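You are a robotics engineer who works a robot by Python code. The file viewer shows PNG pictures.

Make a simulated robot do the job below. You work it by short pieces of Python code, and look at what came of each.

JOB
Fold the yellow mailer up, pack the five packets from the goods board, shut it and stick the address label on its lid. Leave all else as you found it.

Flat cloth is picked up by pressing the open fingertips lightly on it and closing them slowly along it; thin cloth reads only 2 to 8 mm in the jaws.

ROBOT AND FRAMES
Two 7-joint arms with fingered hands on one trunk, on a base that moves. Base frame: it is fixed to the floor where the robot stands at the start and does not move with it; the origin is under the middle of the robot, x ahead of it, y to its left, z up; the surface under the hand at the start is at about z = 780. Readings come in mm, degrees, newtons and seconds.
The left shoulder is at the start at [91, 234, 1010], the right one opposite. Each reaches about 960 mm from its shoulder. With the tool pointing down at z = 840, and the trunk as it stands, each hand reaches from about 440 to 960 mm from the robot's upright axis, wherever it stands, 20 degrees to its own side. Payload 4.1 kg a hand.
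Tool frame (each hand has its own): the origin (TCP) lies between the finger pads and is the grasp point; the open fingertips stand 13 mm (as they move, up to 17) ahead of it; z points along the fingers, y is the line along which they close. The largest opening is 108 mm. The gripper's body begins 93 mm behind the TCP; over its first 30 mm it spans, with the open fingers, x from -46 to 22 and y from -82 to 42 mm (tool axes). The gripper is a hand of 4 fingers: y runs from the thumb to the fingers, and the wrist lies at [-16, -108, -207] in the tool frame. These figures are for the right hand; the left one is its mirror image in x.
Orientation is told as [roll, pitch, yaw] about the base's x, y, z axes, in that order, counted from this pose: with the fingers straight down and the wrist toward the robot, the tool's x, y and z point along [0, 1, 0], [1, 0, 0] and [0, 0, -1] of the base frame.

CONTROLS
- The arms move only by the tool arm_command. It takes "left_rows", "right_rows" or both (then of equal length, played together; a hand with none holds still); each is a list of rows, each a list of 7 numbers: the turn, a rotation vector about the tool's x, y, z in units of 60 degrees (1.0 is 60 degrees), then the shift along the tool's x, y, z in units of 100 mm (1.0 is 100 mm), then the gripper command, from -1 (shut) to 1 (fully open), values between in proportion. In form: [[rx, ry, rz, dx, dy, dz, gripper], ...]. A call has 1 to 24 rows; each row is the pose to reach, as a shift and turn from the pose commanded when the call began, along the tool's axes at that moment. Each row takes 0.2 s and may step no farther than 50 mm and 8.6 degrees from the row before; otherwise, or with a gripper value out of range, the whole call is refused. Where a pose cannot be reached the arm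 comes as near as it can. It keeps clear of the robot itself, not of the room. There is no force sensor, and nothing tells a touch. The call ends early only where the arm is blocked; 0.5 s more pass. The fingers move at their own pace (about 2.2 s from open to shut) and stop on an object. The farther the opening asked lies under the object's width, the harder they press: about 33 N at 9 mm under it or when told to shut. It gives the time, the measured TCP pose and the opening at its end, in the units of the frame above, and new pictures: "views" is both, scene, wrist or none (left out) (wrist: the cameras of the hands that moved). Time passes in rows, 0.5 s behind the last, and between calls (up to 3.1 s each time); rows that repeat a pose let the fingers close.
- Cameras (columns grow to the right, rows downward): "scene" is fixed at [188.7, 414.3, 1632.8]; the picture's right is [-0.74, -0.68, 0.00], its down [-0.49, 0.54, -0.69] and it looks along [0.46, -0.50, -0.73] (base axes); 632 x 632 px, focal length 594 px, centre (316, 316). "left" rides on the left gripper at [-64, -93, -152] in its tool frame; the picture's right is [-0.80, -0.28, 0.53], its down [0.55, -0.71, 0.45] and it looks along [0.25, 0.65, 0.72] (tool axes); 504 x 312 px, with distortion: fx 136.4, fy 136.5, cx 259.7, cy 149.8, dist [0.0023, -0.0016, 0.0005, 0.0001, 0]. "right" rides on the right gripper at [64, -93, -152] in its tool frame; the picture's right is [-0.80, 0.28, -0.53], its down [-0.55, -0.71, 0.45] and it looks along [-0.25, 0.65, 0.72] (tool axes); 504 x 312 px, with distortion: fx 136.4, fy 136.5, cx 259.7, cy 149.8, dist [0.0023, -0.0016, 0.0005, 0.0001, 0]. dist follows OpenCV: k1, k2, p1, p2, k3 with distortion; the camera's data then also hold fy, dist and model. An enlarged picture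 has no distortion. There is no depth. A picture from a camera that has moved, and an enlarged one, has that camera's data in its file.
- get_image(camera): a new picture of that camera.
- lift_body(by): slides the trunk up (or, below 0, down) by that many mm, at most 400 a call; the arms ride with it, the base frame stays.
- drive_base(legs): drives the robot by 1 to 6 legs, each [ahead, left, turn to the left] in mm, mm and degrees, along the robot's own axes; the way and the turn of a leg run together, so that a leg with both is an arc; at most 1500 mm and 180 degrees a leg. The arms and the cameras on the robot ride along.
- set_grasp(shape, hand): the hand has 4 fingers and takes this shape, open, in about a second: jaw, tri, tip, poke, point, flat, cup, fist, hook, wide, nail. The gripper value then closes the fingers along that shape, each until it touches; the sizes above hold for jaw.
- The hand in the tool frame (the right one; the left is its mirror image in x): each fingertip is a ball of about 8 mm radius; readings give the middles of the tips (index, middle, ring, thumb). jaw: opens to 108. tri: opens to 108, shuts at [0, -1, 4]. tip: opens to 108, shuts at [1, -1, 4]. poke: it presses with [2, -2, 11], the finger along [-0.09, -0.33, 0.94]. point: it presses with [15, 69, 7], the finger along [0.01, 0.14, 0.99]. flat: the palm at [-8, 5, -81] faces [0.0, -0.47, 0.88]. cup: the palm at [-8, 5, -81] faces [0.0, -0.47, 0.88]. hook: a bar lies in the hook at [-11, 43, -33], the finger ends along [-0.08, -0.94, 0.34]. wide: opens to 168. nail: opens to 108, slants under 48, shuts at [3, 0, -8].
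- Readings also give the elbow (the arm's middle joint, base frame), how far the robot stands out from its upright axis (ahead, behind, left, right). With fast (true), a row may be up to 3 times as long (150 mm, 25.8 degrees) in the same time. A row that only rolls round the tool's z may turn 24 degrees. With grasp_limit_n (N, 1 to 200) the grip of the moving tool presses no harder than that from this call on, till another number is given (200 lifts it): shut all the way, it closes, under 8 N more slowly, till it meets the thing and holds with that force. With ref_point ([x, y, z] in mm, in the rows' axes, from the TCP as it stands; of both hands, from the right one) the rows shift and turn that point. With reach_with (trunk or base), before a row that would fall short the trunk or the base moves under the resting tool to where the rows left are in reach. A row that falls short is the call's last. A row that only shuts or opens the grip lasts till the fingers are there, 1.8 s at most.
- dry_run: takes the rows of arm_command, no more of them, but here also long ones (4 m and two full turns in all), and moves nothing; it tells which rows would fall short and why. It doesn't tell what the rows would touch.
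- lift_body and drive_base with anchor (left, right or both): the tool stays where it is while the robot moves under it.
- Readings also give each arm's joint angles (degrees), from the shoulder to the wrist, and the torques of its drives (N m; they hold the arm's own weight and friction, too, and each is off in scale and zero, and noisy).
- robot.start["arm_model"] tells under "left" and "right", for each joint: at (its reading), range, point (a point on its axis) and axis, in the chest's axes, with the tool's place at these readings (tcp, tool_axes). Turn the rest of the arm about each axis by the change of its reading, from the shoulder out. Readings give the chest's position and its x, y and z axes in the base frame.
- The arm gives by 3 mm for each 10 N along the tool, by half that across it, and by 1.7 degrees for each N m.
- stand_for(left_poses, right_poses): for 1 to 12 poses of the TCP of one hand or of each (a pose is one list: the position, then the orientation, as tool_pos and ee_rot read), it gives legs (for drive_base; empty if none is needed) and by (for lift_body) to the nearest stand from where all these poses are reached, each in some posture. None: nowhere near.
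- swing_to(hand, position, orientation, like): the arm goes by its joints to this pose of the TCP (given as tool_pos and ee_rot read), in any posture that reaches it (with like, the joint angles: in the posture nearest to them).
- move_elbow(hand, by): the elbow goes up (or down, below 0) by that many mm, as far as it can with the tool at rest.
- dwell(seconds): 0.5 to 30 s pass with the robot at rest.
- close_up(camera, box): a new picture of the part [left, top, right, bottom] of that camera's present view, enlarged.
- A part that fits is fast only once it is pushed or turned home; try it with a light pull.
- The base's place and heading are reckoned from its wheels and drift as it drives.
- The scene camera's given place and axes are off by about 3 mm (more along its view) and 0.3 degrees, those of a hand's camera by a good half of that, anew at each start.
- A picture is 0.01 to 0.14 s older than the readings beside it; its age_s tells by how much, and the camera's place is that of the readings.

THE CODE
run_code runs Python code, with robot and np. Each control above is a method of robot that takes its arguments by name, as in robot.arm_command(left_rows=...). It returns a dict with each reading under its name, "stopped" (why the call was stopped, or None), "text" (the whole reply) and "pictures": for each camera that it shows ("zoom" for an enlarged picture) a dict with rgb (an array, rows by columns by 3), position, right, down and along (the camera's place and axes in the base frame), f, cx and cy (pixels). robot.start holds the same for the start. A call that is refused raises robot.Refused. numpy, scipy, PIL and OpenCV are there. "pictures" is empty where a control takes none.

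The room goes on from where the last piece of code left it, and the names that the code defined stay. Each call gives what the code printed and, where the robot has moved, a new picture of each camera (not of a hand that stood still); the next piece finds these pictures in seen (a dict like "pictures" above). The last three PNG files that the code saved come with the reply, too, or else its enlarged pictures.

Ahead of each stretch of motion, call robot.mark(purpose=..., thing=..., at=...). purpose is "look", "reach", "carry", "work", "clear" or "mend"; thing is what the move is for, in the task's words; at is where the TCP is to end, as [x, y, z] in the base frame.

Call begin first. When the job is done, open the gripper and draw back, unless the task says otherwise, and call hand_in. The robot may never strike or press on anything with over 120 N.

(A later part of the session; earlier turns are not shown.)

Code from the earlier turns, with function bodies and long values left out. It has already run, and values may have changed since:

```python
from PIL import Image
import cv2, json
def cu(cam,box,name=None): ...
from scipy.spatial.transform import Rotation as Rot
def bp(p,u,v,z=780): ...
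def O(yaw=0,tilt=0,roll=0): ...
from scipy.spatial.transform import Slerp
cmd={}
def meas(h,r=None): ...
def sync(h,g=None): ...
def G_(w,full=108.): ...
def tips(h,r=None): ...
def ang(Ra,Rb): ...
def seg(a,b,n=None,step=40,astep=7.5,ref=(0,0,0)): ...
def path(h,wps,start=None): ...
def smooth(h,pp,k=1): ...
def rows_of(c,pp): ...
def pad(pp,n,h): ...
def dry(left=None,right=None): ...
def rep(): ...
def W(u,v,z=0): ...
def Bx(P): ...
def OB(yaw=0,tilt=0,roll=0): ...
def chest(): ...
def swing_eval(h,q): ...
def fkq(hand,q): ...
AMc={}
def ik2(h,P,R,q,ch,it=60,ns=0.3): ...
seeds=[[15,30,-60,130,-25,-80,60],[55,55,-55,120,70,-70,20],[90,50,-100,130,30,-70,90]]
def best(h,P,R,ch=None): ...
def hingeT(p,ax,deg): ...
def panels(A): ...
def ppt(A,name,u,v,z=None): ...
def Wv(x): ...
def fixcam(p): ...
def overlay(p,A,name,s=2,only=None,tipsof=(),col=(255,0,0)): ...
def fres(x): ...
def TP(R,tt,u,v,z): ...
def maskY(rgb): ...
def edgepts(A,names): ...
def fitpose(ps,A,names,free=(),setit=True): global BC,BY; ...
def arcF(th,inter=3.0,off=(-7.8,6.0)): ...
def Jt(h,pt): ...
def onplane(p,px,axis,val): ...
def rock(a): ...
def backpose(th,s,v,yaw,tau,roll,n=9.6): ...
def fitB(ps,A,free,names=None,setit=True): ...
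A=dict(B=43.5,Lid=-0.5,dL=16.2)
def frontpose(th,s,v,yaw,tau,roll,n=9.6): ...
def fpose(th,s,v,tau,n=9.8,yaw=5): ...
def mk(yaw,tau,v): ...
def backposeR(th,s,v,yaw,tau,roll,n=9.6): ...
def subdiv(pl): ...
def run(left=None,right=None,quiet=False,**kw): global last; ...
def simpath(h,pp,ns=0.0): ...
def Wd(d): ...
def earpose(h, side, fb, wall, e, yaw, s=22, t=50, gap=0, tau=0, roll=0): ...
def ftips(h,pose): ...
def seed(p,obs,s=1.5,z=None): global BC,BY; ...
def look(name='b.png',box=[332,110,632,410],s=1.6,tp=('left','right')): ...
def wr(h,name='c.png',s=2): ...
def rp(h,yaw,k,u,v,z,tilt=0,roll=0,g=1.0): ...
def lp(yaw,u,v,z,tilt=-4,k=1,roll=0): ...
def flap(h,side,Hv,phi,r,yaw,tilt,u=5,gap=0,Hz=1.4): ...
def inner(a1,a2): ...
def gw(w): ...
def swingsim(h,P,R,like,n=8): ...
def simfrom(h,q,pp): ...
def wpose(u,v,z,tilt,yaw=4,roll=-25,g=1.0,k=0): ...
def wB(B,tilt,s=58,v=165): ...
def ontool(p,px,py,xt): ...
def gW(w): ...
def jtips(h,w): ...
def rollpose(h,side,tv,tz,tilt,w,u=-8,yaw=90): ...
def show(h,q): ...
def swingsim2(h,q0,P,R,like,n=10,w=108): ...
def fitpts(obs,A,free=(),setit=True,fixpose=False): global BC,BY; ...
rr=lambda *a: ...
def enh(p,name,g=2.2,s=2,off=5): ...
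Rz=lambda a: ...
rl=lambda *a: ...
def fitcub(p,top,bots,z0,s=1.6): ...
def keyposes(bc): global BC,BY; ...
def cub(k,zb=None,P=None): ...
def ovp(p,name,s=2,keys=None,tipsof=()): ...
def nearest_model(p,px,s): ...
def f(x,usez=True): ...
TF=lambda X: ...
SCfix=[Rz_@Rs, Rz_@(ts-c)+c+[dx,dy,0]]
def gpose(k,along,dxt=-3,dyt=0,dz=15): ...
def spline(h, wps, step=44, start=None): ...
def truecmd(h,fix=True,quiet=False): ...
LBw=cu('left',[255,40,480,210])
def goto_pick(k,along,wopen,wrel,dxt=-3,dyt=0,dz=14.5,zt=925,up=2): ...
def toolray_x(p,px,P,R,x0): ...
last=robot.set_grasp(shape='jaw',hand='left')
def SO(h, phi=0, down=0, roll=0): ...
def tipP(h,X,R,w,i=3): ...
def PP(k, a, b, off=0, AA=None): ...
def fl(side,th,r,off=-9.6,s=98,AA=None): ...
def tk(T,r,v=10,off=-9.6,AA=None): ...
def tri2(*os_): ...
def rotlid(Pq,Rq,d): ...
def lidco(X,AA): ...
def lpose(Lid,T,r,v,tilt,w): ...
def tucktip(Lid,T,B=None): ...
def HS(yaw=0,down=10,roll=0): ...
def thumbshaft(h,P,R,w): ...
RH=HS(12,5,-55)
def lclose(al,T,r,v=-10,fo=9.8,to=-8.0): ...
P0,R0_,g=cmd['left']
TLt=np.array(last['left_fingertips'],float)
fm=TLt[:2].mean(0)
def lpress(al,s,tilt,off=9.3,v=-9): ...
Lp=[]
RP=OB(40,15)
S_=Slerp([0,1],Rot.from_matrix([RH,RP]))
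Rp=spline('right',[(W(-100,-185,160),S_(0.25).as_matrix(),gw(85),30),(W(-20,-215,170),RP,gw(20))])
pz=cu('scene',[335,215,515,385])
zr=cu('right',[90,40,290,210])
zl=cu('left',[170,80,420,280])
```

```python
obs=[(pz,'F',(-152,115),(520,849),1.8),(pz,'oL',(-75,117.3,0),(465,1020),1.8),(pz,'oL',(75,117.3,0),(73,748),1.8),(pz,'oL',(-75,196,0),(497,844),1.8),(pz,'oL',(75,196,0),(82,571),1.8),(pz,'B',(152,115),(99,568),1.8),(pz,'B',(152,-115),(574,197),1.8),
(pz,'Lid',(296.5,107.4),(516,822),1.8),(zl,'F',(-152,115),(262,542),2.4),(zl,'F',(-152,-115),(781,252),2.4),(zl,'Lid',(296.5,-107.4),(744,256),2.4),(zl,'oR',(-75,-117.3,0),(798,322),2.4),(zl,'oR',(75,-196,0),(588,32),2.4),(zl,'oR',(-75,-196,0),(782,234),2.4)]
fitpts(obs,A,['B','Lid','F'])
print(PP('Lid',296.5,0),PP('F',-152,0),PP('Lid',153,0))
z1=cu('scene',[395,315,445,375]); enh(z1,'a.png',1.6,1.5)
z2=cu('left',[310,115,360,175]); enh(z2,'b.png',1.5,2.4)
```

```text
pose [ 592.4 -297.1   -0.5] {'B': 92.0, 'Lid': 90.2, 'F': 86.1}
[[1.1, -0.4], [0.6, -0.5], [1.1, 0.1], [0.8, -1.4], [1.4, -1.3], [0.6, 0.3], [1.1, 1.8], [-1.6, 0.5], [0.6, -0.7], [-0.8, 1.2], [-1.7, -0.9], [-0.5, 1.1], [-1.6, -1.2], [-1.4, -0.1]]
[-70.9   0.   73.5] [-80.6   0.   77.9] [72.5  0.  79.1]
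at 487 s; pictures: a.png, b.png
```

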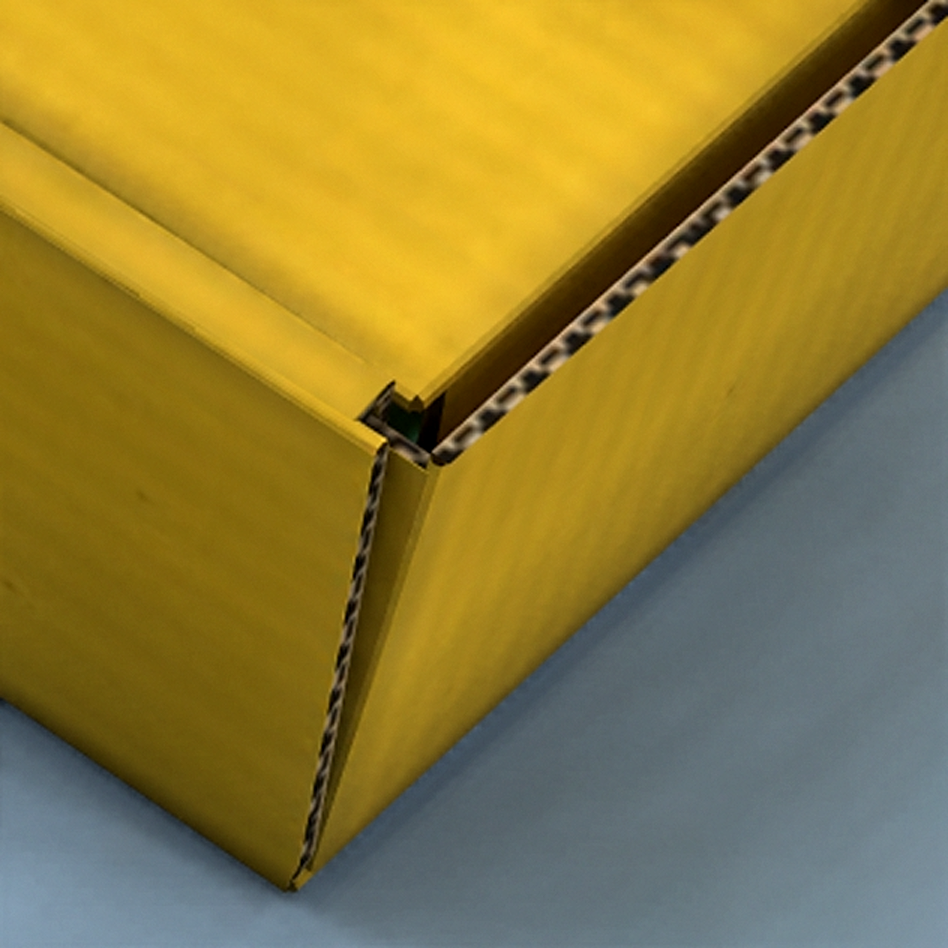

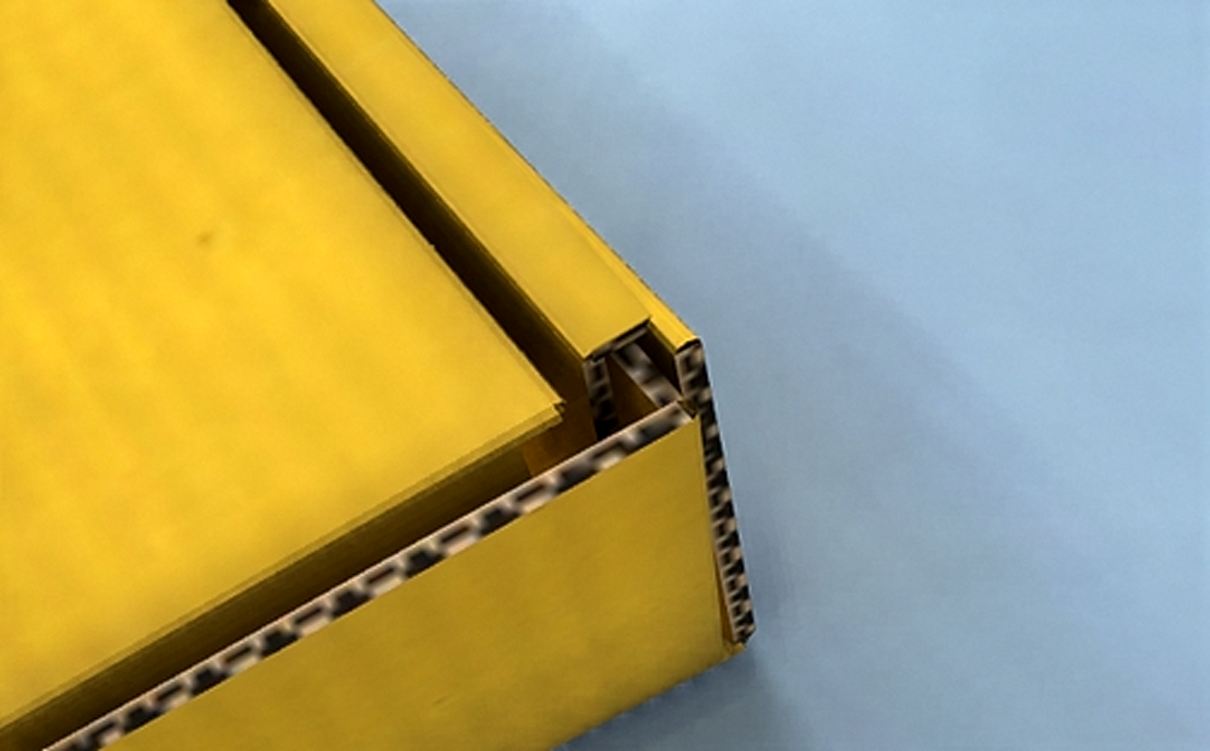

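```python
sl=cu('scene',[180,385,305,500]); Image.fromarray(cv2.resize(sl['rgb'],None,fx=1.8,fy=1.8,interpolation=cv2.INTER_CUBIC)).save('a.png')
si=cu('scene',[120,285,265,420]); Image.fromarray(cv2.resize(si['rgb'],None,fx=1.8,fy=1.8,interpolation=cv2.INTER_CUBIC)).save('b.png')
```

```text
at 487 s; pictures: a.png, b.png
```

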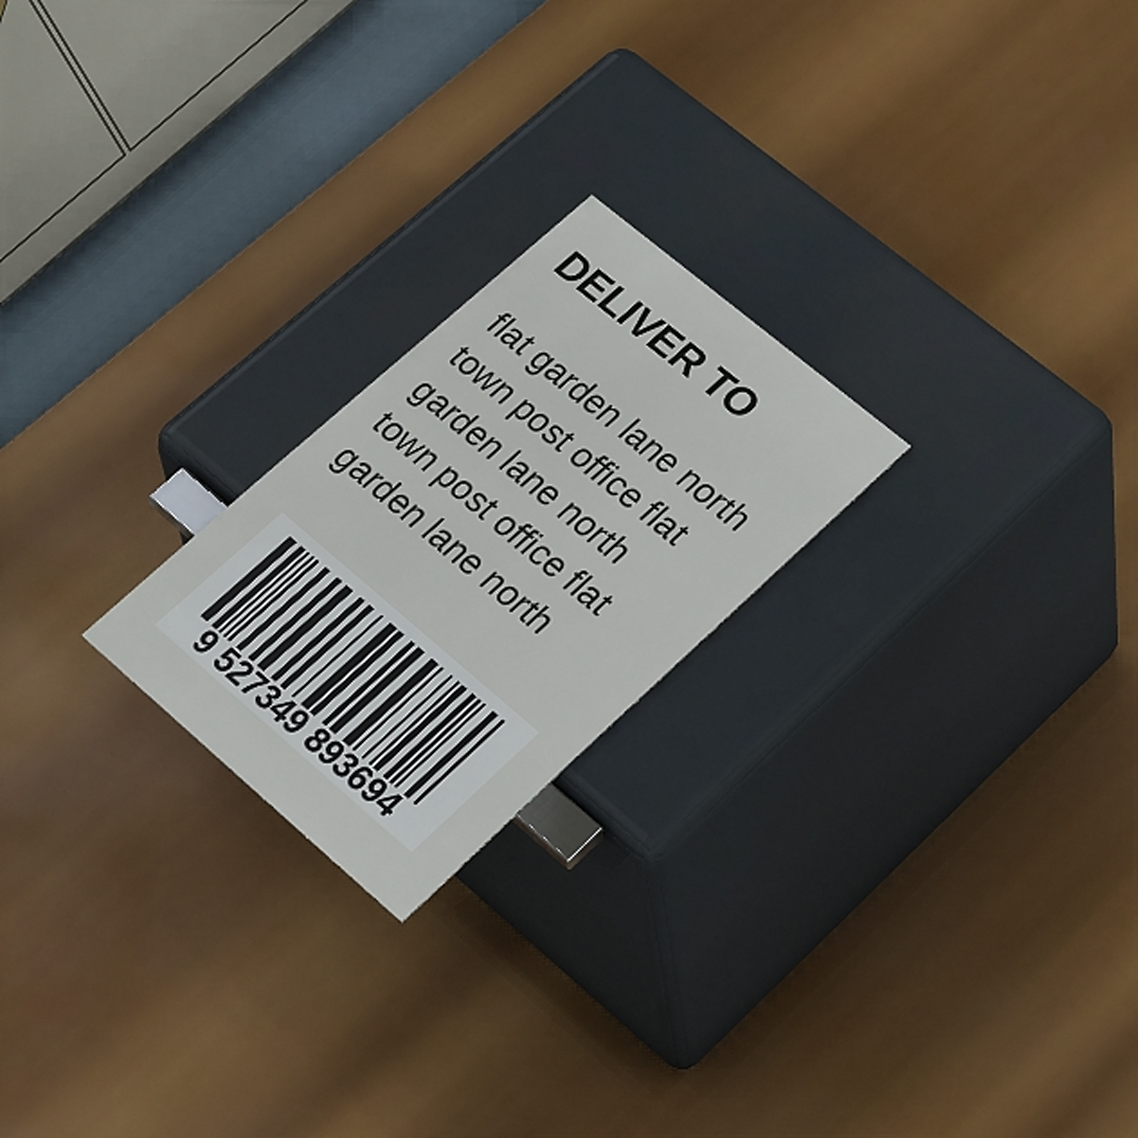

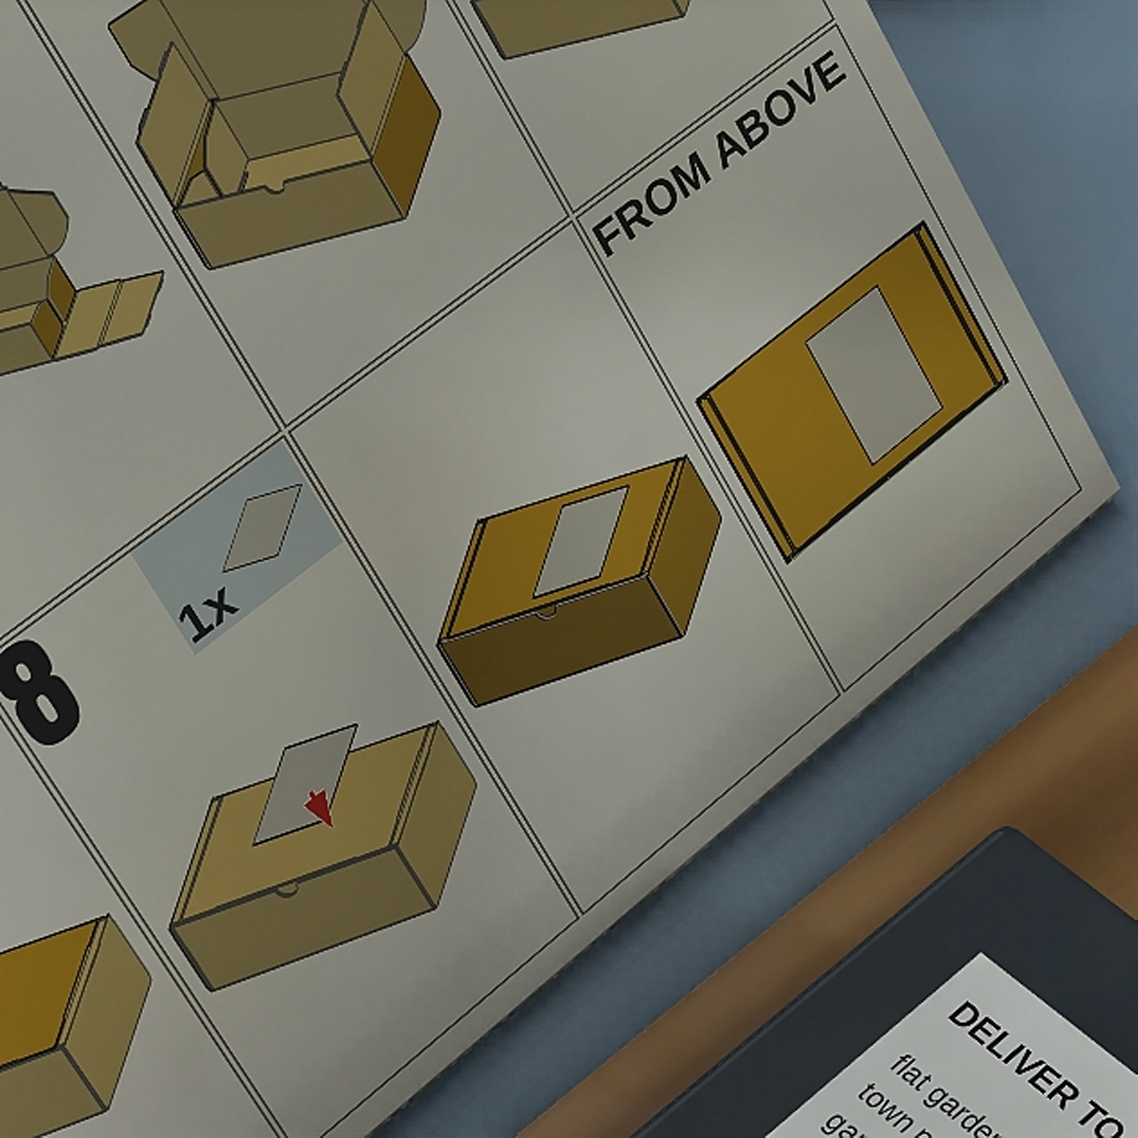

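```python
import cv2
src=np.float32([[697,400],[924,222],[1007,381],[788,563]])
dst=np.float32([[77,119],[77,-119],[-77,-119],[-77,119]])
Hm=cv2.getPerspectiveTransform(src,dst)
lab=np.float32([[[806,343],[878,286],[942,408],[873,465]]])
print(cv2.perspectiveTransform(lab,Hm))
```

```text
[[[ 58.2  18.7]
  [ 58.3 -57.7]
  [-58.7 -57.1]
  [-58.7  18.1]]]
at 487 s; pictures: none, as the robot has not moved
```

```python
r=robot.get_image(camera='scene'); p=r['pictures']['scene']; enh(p,'a.png',1.3,2)
enh(si,'b.png',1.3,1.8)
pz=cu('scene',[332,110,632,410]); enh(pz,'c.png',1.3,1.6)
print(last['text'])
```

```text
time: 486.7
left_tool_pos: [523.7, -306.7, 870.5]
left_ee_rot: [-0.1, -0.3, 1.0]
left_gripper_width: 56.0
left_shape: jaw
left_fingertips: [[-9.4, 36.0, 3.0], [8.8, 35.5, 4.3], [28.1, 35.8, 0.2], [2.6, -35.7, 3.2]]
left_joint angles: [117.1, 21.5, -118.5, 111.1, 61.0, -56.2, 129.0]
left_joint torques: [17.06, 7.93, 6.65, -2.01, -0.55, 0.09, -0.31]
left_elbow: [359.4, -26.8, 1292.4]
right_tool_pos: [570.5, -510.8, 950.9]
right_ee_rot: [0.0, -15.2, 39.5]
right_gripper_width: 19.2
right_shape: jaw
right_fingertips: [[7.8, 16.6, 5.0], [-10.3, 18.0, 4.3], [-26.5, 17.8, 0.2], [-0.8, -19.0, 2.7]]
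right_joint angles: [112.8, 83.3, -137.2, 114.7, 39.3, 2.5, 61.6]
right_joint torques: [17.85, 0.0, 8.73, -1.25, -0.22, 0.51, 0.18]
right_elbow: [179.9, -750.0, 1280.9]
left joints allow a turn about the tool's z of: [260.0, -110.0]
right joints allow a turn about the tool's z of: [150.0, -330.0]
trunk travel left (down, up): [-615.0, 325.0]
robot x, y, heading: [-78.5, -208.1, -0.3]
stands out: [709.0, 289.0, 302.0, 630.0]
chest position: [-74.4, -209.4, 1106.0]
chest axes: [[1.0, -0.0075, -0.0037], [0.0075, 1.0, 0.0018], [0.0036, -0.0019, 1.0]]
at 487 s; pictures: a.png, b.png, c.png
```

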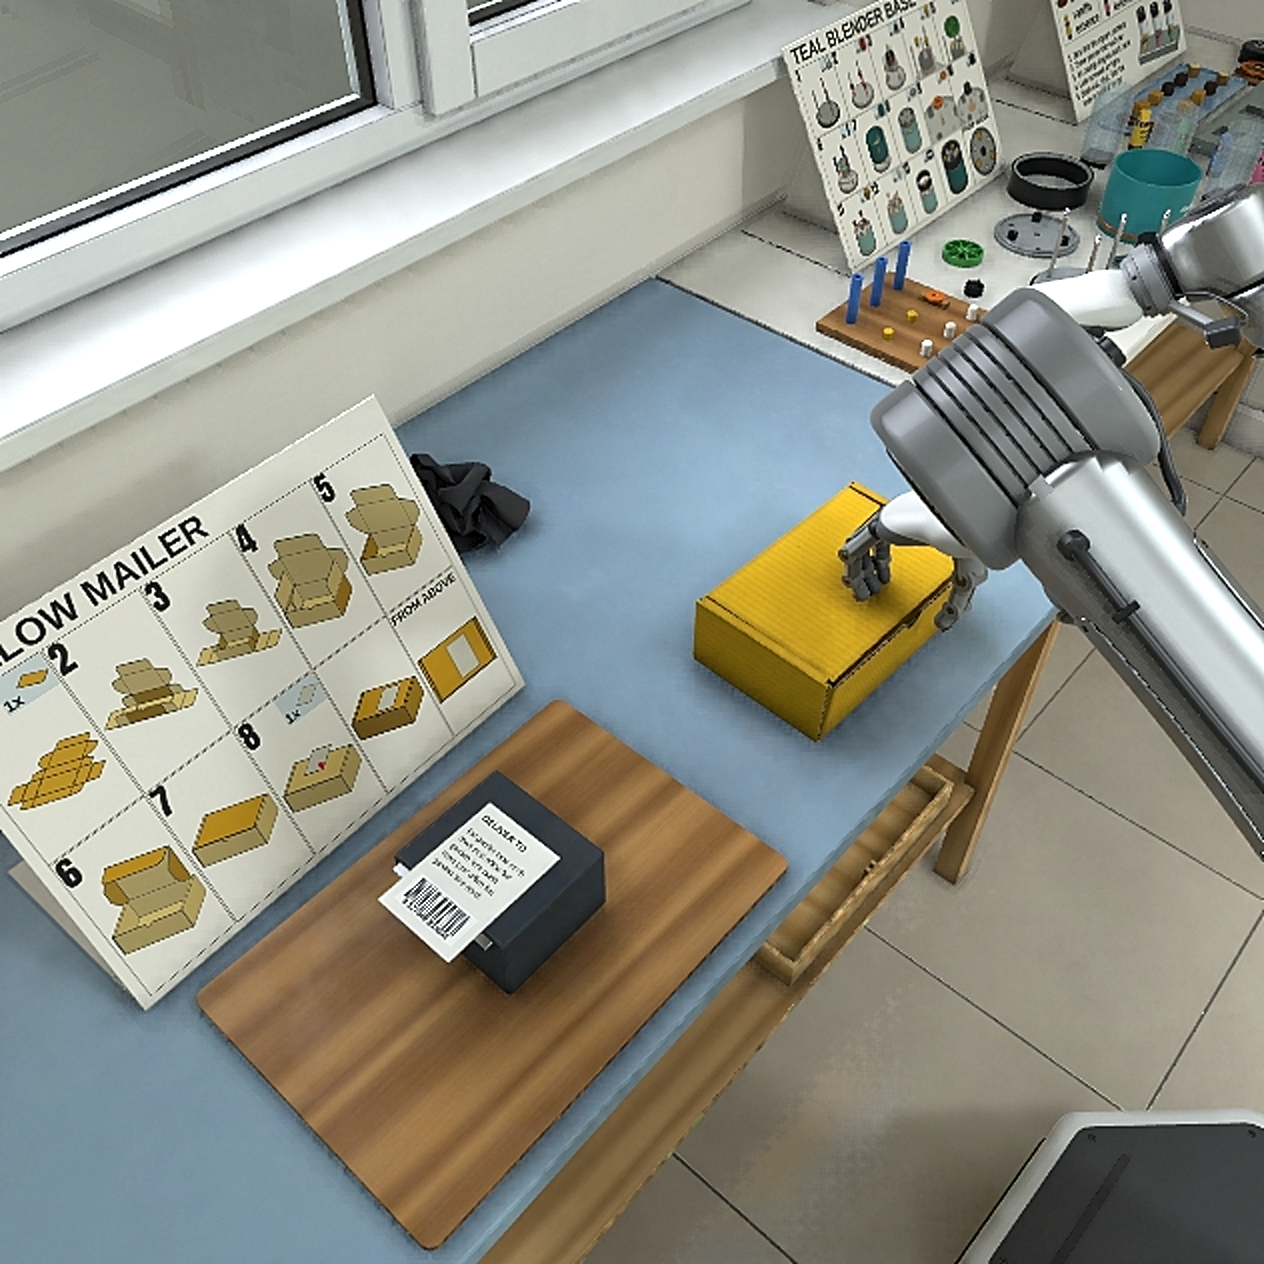

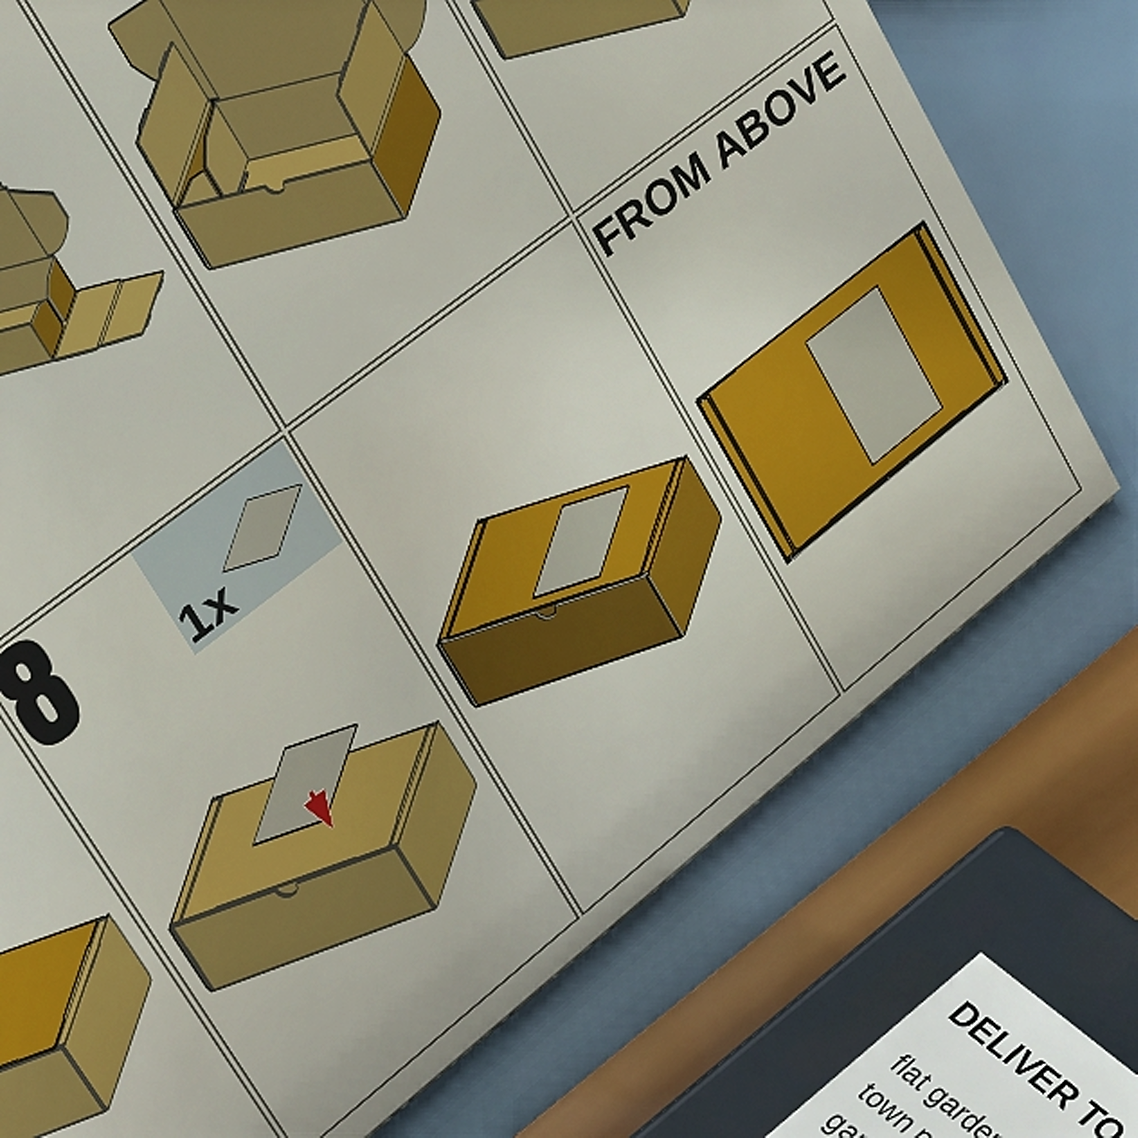

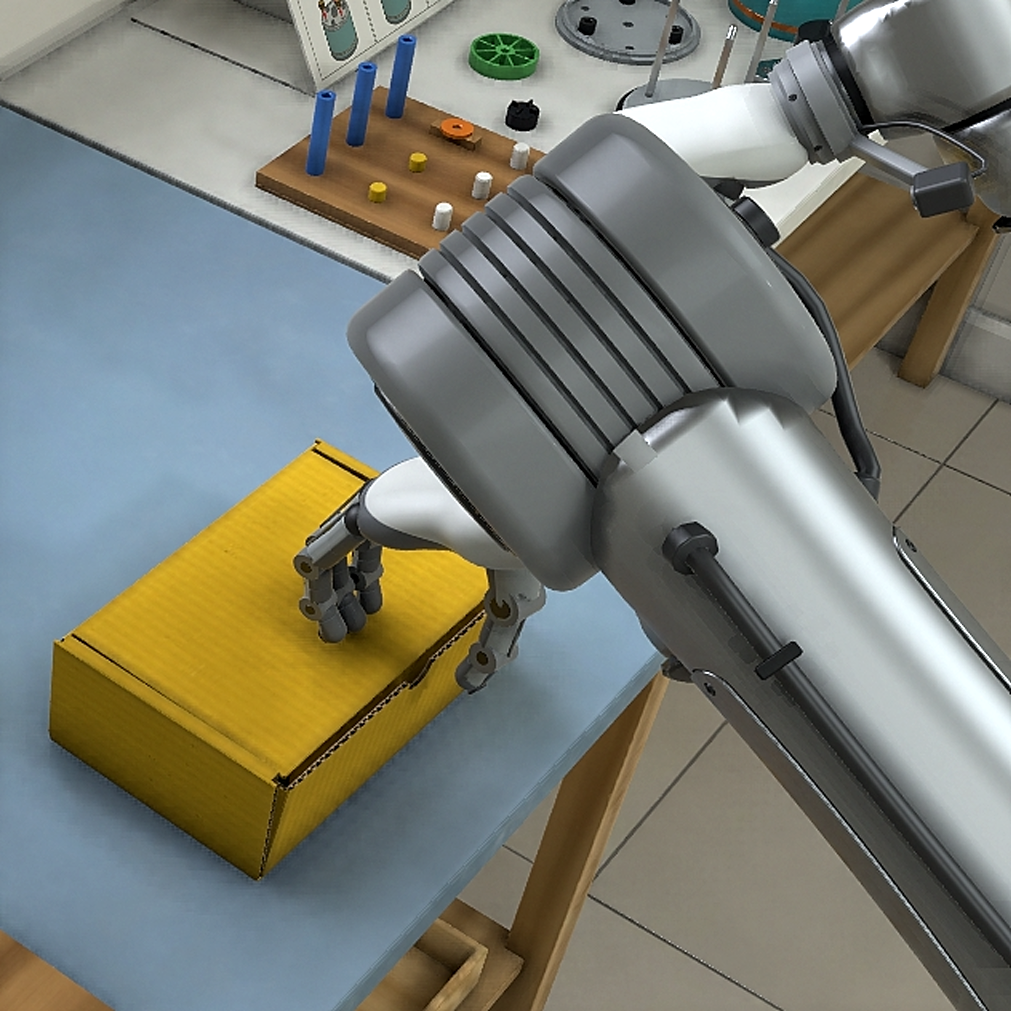

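```python
for a,b in zip([(537,66),(1088,149),(323,737),(118,452)],[(591,195),(911,446),(402,922),(82,635)]):
    X,e=tri2((LBw,a,2.5),(sl,b,1.8)); print(X.round(1),e)
sl2=cu('scene',[180,375,310,505]); enh(sl2,'a.png',1.2,1.8)
enh(LBw,'b.png',1.5,2.5)
print(SCfix)
```

```text
[637.5 102.9 860.8] [0.5, 0.5]
[560.1 101.5 862.6] [0.6, 0.6]
[555.8 215.4 863. ] [0.4, 0.4]
[633.  218.  860.5] [0.9, 0.9]
[array([[ 1., -0.,  0.],
       [ 0.,  1.,  0.],
       [ 0.,  0.,  1.]]), array([ 1.2,  4. , -0.4])]
at 487 s; pictures: a.png, b.png
```

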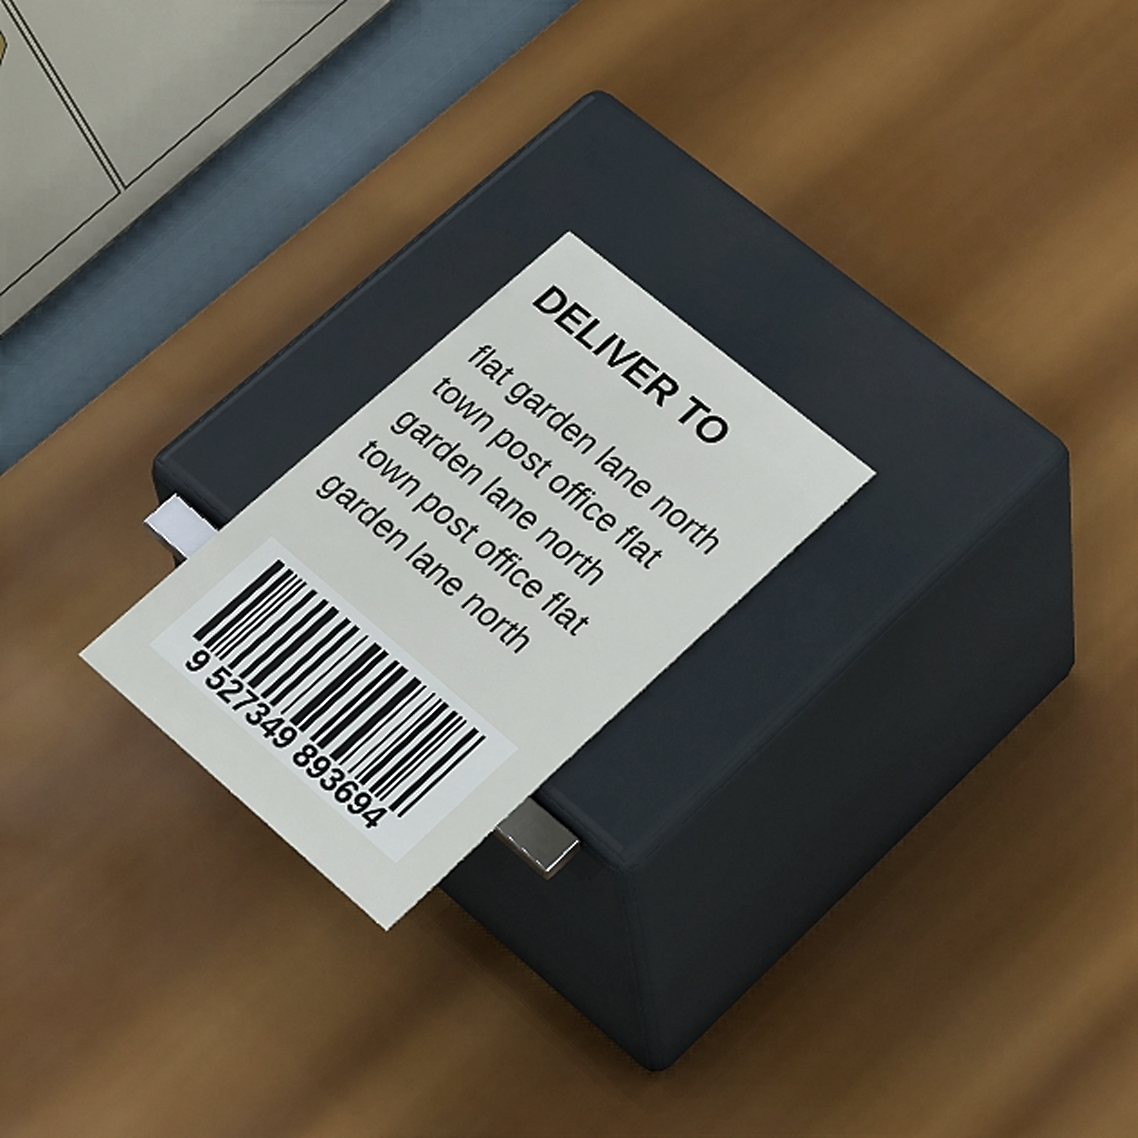

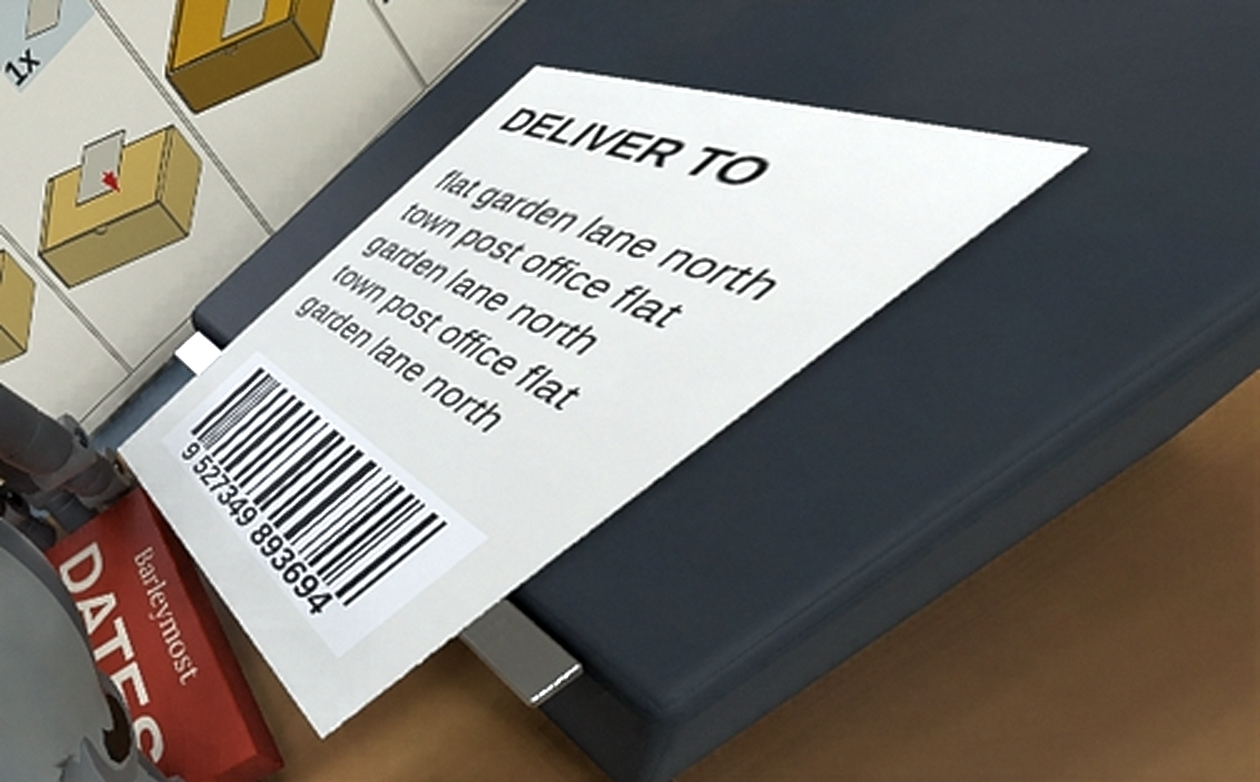

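```python
pz=fixcam(sl2)
LC=np.array([bp(pz,u/1.8,v/1.8,862.5) for u,v in [(569,231),(876,473),(387,931),(79,654)]]); print(LC.round(1))
print([round(float(np.linalg.norm(LC[i]-LC[(i+1)%4])),1) for i in range(4)])
print('plate',[bp(pz,u/1.8,v/1.8,860).round(1) for u,v in [(548,873),(580,842),(143,520),(177,494)]])
print(AMc['left']['rg'])
def allik(h,P,R,ch=None):
    ch=chest() if ch is None else ch
    out=[]
    for x in seeds:
        q,e,mg,pts=ik2(h,np.array(P,float),R,x,ch)
        if e<2 and not any(np.abs(q-o[0]).max()<15 for o in out): out.append((q,e,mg,pts))
    for q,e,mg,pts in out: print('  ',q.round(0),round(float(mg),0),'elb',pts[3].round(0),'wr',pts[5].round(0))
    return out
print('pick'); s1=allik('left',[595,207,862],O(92,-90))
print('place'); s2=allik('left',[545,-316,885],O(179.5,-77))
print('right'); s3=allik('right',[630,-316,880],O(75,15))
```

```text
[[636.9 103.7 862.5]
 [560.8 101.2 862.5]
 [556.4 215.4 862.5]
 [632.6 217.8 862.5]]
[76.2, 114.2, 76.2, 114.1]
plate [array([546.4, 190. , 860. ]), array([546.8, 182.7, 860. ]), array([646.8, 193.2, 860. ]), array([646.6, 185.9, 860. ])]
[[ -66.  170.]
 [ -23.  147.]
 [-147.  147.]
 [   2.  144.]
 [-164.  164.]
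 [-115.  115.]
 [-172.  172.]]
pick
   [ 48.  61. -34.  54. 123. -93.  90.] 22.0 elb [ 245.  321. 1021.] wr [572. 413. 970.]
place
   [  99.   18. -102.  111.   50.  -78.  -55.] 33.0 elb [ 397.  -18. 1173.] wr [ 368. -331. 1037.]
right
   [ 67.  53. -60.  92. 110. -47. -35.] 52.0 elb [ 323. -670. 1069.] wr [ 605. -473. 1052.]
   [  90.   54. -114.   80.    1.   33.   85.] 33.0 elb [ 341. -644. 1176.] wr [ 605. -473. 1052.]
at 487 s; pictures: none, as the robot has not moved
```

```python
LA=np.degrees(np.arctan2(*( ((LC[2]+LC[3])/2-(LC[0]+LC[1])/2)[[1,0]] ))); print('axis',LA)
Lend=(LC[2]+LC[3])/2; Ld=np.array([np.cos(np.radians(LA)),np.sin(np.radians(LA)),0])
Rpk=O(LA,-90); Ppk=Lend-Ld*7.5; print(Ppk,Rpk.round(2))
R0=cmd['left'][1]; sl_=Slerp([0,1],Rot.from_matrix([R0,Rpk])); RS=lambda t: sl_(t).as_matrix()
P0=cmd['left'][0]; print(cmd['left'])
pL=spline('left',[(P0+[0,2,55],RS(0.02),None,25),([555,0,985],RS(.5),gw(28),120),([588,285,965],RS(.95),gw(28),60),(Ppk+Ld*62,Rpk,gw(28),22),(Ppk+Ld*28,Rpk,gw(28),0)])
print(len(pL)); print(simpath('left',pL,ns=0.05)); t=dry(left=pL)
for P,R,g in pL:
    T=P+np.array([[0,62,-45],[0,-60,-45],[0,22,4],[0,-22,4],[-64,-93,-152]])@R.T; print(P.round(0),T[:,2].round(0))
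```

```text
axis 92.17169315949258
[594.8 209.1 862.5] [[-1. -0.  0.]
 [-0.  0. -1.]
 [ 0. -1. -0.]]
[array([ 523.9, -307.7,  867.2]), array([[-0.,  1.,  0.],
       [ 1.,  0.,  0.],
       [ 0.,  0., -1.]]), 0.03703703703703698]
20
[[ 120.   24. -116.  112.   68.  -56.  124.    0.  352.  -13. 1315.]
 [ 120.   29. -114.  114.   71.  -55.  123.    0.  350.   18. 1323.]
 [ 118.   37. -114.  116.   74.  -52.  122.    0.  346.   68. 1323.]
 [ 117.   44. -113.  117.   78.  -50.  119.    0.  337.  117. 1321.]
 [ 116.   51. -113.  118.   85.  -48.  114.    0.  322.  162. 1317.]
 [ 114.   57. -111.  117.   93.  -47.  109.    0.  305.  201. 1311.]
 [ 112.   63. -110.  114.  102.  -48.  102.    0.  288.  234. 1302.]
 [ 110.   68. -108.  111.  110.  -50.   96.    0.  271.  262. 1291.]
 [ 107.   71. -106.  106.  119.  -53.   90.    0.  257.  284. 1278.]
 [ 103.   75. -103.  100.  127.  -57.   84.    0.  245.  302. 1263.]
 [  99.   77. -101.   93.  134.  -61.   79.    0.  237.  315. 1249.]
 [  95.   77.  -98.   85.  140.  -67.   76.    0.  234.  323. 1233.]
 [  90.   77.  -96.   75.  145.  -74.   73.    0.  236.  327. 1216.]
 [  85.   76.  -92.   64.  149.  -81.   72.    0.  244.  327. 1196.]
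 [  81.   73.  -88.   53.  152.  -89.   72.    0.  255.  323. 1174.]
 [  76.   70.  -83.   42.  153.  -95.   74.    0.  267.  316. 1150.]
 [  72.   62.  -77.   25.  149. -103.   70.    0.  298.  288. 1110.]
 [  67.   56.  -66.   17.  140. -105.   69.    0.  313.  268. 1074.]
 [  65.   61.  -74.   32.  150.  -95.   72.    0.  289.  295. 1078.]
 [  64.   64.  -73.   39.  149.  -91.   75.    0.  278.  306. 1081.]]
every row is in reach
left fingertips at the last pose, as now bent (base frame): [[603.0, 234.0, 827.0], [585.0, 233.0, 828.0], [566.0, 236.0, 827.0], [591.0, 234.0, 899.0]]
[ 524. -304.  911.] [ 955.  957.  906.  907. 1065.]
[ 526. -282.  927.] [ 968.  976.  922.  924. 1089.]
[ 530. -244.  935.] [ 970.  988.  928.  934. 1106.]
[ 534. -202.  943.] [ 972. 1001.  934.  945. 1123.]
[ 539. -161.  952.] [ 973. 1013.  941.  955. 1137.]
[ 543. -120.  960.] [ 973. 1024.  948.  966. 1149.]
[547. -81. 968.] [ 972. 1034.  953.  976. 1157.]
[551. -41. 973.] [ 970. 1042.  957.  983. 1161.]
[555.  -1. 977.] [ 965. 1047.  959.  989. 1161.]
[560.  41. 979.] [ 958. 1049.  960.  993. 1157.]
[565.  83. 978.] [ 950. 1049.  959.  994. 1149.]
[570. 126. 976.] [ 940. 1047.  955.  994. 1137.]
[574. 166. 973.] [ 930. 1043.  952.  992. 1122.]
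[579. 207. 970.] [ 921. 1038.  949.  991. 1105.]
[583. 238. 968.] [ 913. 1033.  945.  989. 1088.]
[586. 261. 959.] [ 900. 1022.  937.  981. 1064.]
[590. 279. 922.] [ 862.  983.  900.  944. 1022.]
[592. 273. 878.] [817. 939. 856. 900. 973.]
[593. 250. 862.] [800. 922. 840. 884. 956.]
[594. 237. 862.] [800. 922. 840. 884. 956.]
at 487 s; pictures: scene
```

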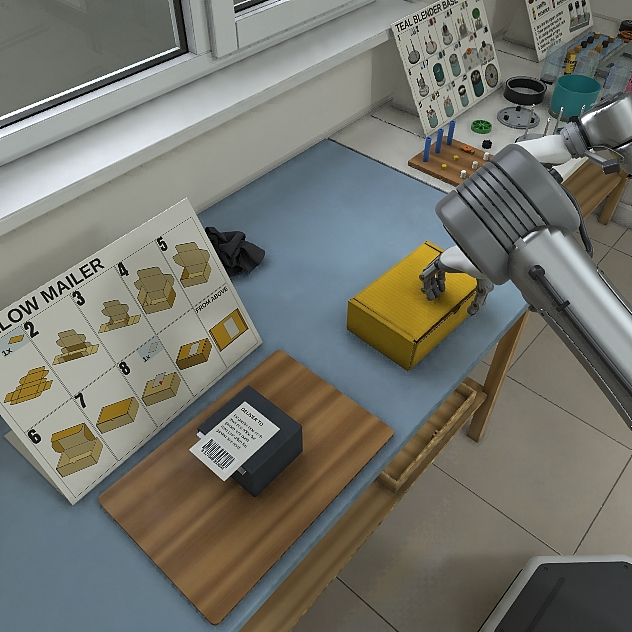

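```python
pL=spline('left',[(P0+[0,2,55],RS(0.02),None,25),([555,-10,980],RS(.52),gw(28),120),([590,262,958],RS(.96),gw(28),55),(Ppk+Ld*46,Rpk,gw(28),18),(Ppk+Ld*26,Rpk,gw(28),0)])
for P,R,g in pL[-8:]:
    T=P+np.array([[0,62,-45],[0,22,4],[0,22,12]])@R.T; print(P.round(0),T.round(0).tolist())
t=dry(left=pL)
if 'every row' in t:
    robot.mark(purpose='reach',thing='address label',at=Ppk.round(0).tolist())
    r=run(left=pL,views='wrist')
    wl=r['pictures']['left']; enh(wl,'a.png',1.5,2.5)
    pb=cu('scene',[332,210,532,410]); enh(pb,'b.png',1.3,1.6)
    pl2=cu('scene',[130,380,310,560]); enh(pl2,'c.png',1.3,1.6)
```

```text
[573. 132. 968.] [[603.0, 189.0, 927.0], [580.0, 134.0, 947.0], [578.0, 127.0, 944.0]]
[578. 172. 965.] [[600.0, 227.0, 917.0], [583.0, 172.0, 943.0], [582.0, 165.0, 941.0]]
[583. 209. 962.] [[597.0, 262.0, 909.0], [586.0, 209.0, 940.0], [585.0, 201.0, 939.0]]
[586. 229. 958.] [[592.0, 278.0, 900.0], [587.0, 227.0, 936.0], [587.0, 219.0, 935.0]]
[590. 256. 933.] [[592.0, 303.0, 873.0], [591.0, 253.0, 911.0], [591.0, 245.0, 911.0]]
[592. 257. 890.] [[592.0, 303.0, 829.0], [593.0, 253.0, 868.0], [593.0, 245.0, 868.0]]
[593. 248. 863.] [[592.0, 293.0, 801.0], [593.0, 244.0, 841.0], [594.0, 236.0, 841.0]]
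[594. 235. 862.] [[592.0, 280.0, 800.0], [594.0, 231.0, 840.0], [594.0, 223.0, 840.0]]
every row is in reach
left fingertips at the last pose, as now bent (base frame): [[603.0, 232.0, 827.0], [585.0, 231.0, 828.0], [566.0, 234.0, 827.0], [591.0, 232.0, 899.0]]
t 491.9
  left [594.9 235.9 863.9] [  98.9   89.7 -169. ] err [1.1 0.8 1.4] 0.3 w 27.0 q [ 61.  64. -63.  42. 143. -92.  78.] elb [ 267.  313. 1074.]
     tips tool [[-7.9, 20.7, 4.9], [10.2, 22.1, 4.2], [26.9, 21.3, -0.7], [1.8, -22.2, 3.0]]
  right [ 570.6 -508.9  950.9] [ -0.1 -15.1  39.5] err [0.3 3.  1.1] 0.2 w 19.2 q [ 114.   83. -138.  115.   43.    2.   58.] elb [ 175. -751. 1283.]
     tips tool [[7.7, 17.0, 3.9], [-10.3, 18.0, 4.3], [-26.5, 17.8, 0.2], [-0.8, -19.0, 2.7]]
at 492 s; pictures: scene, left, a.png, b.png, c.png
```

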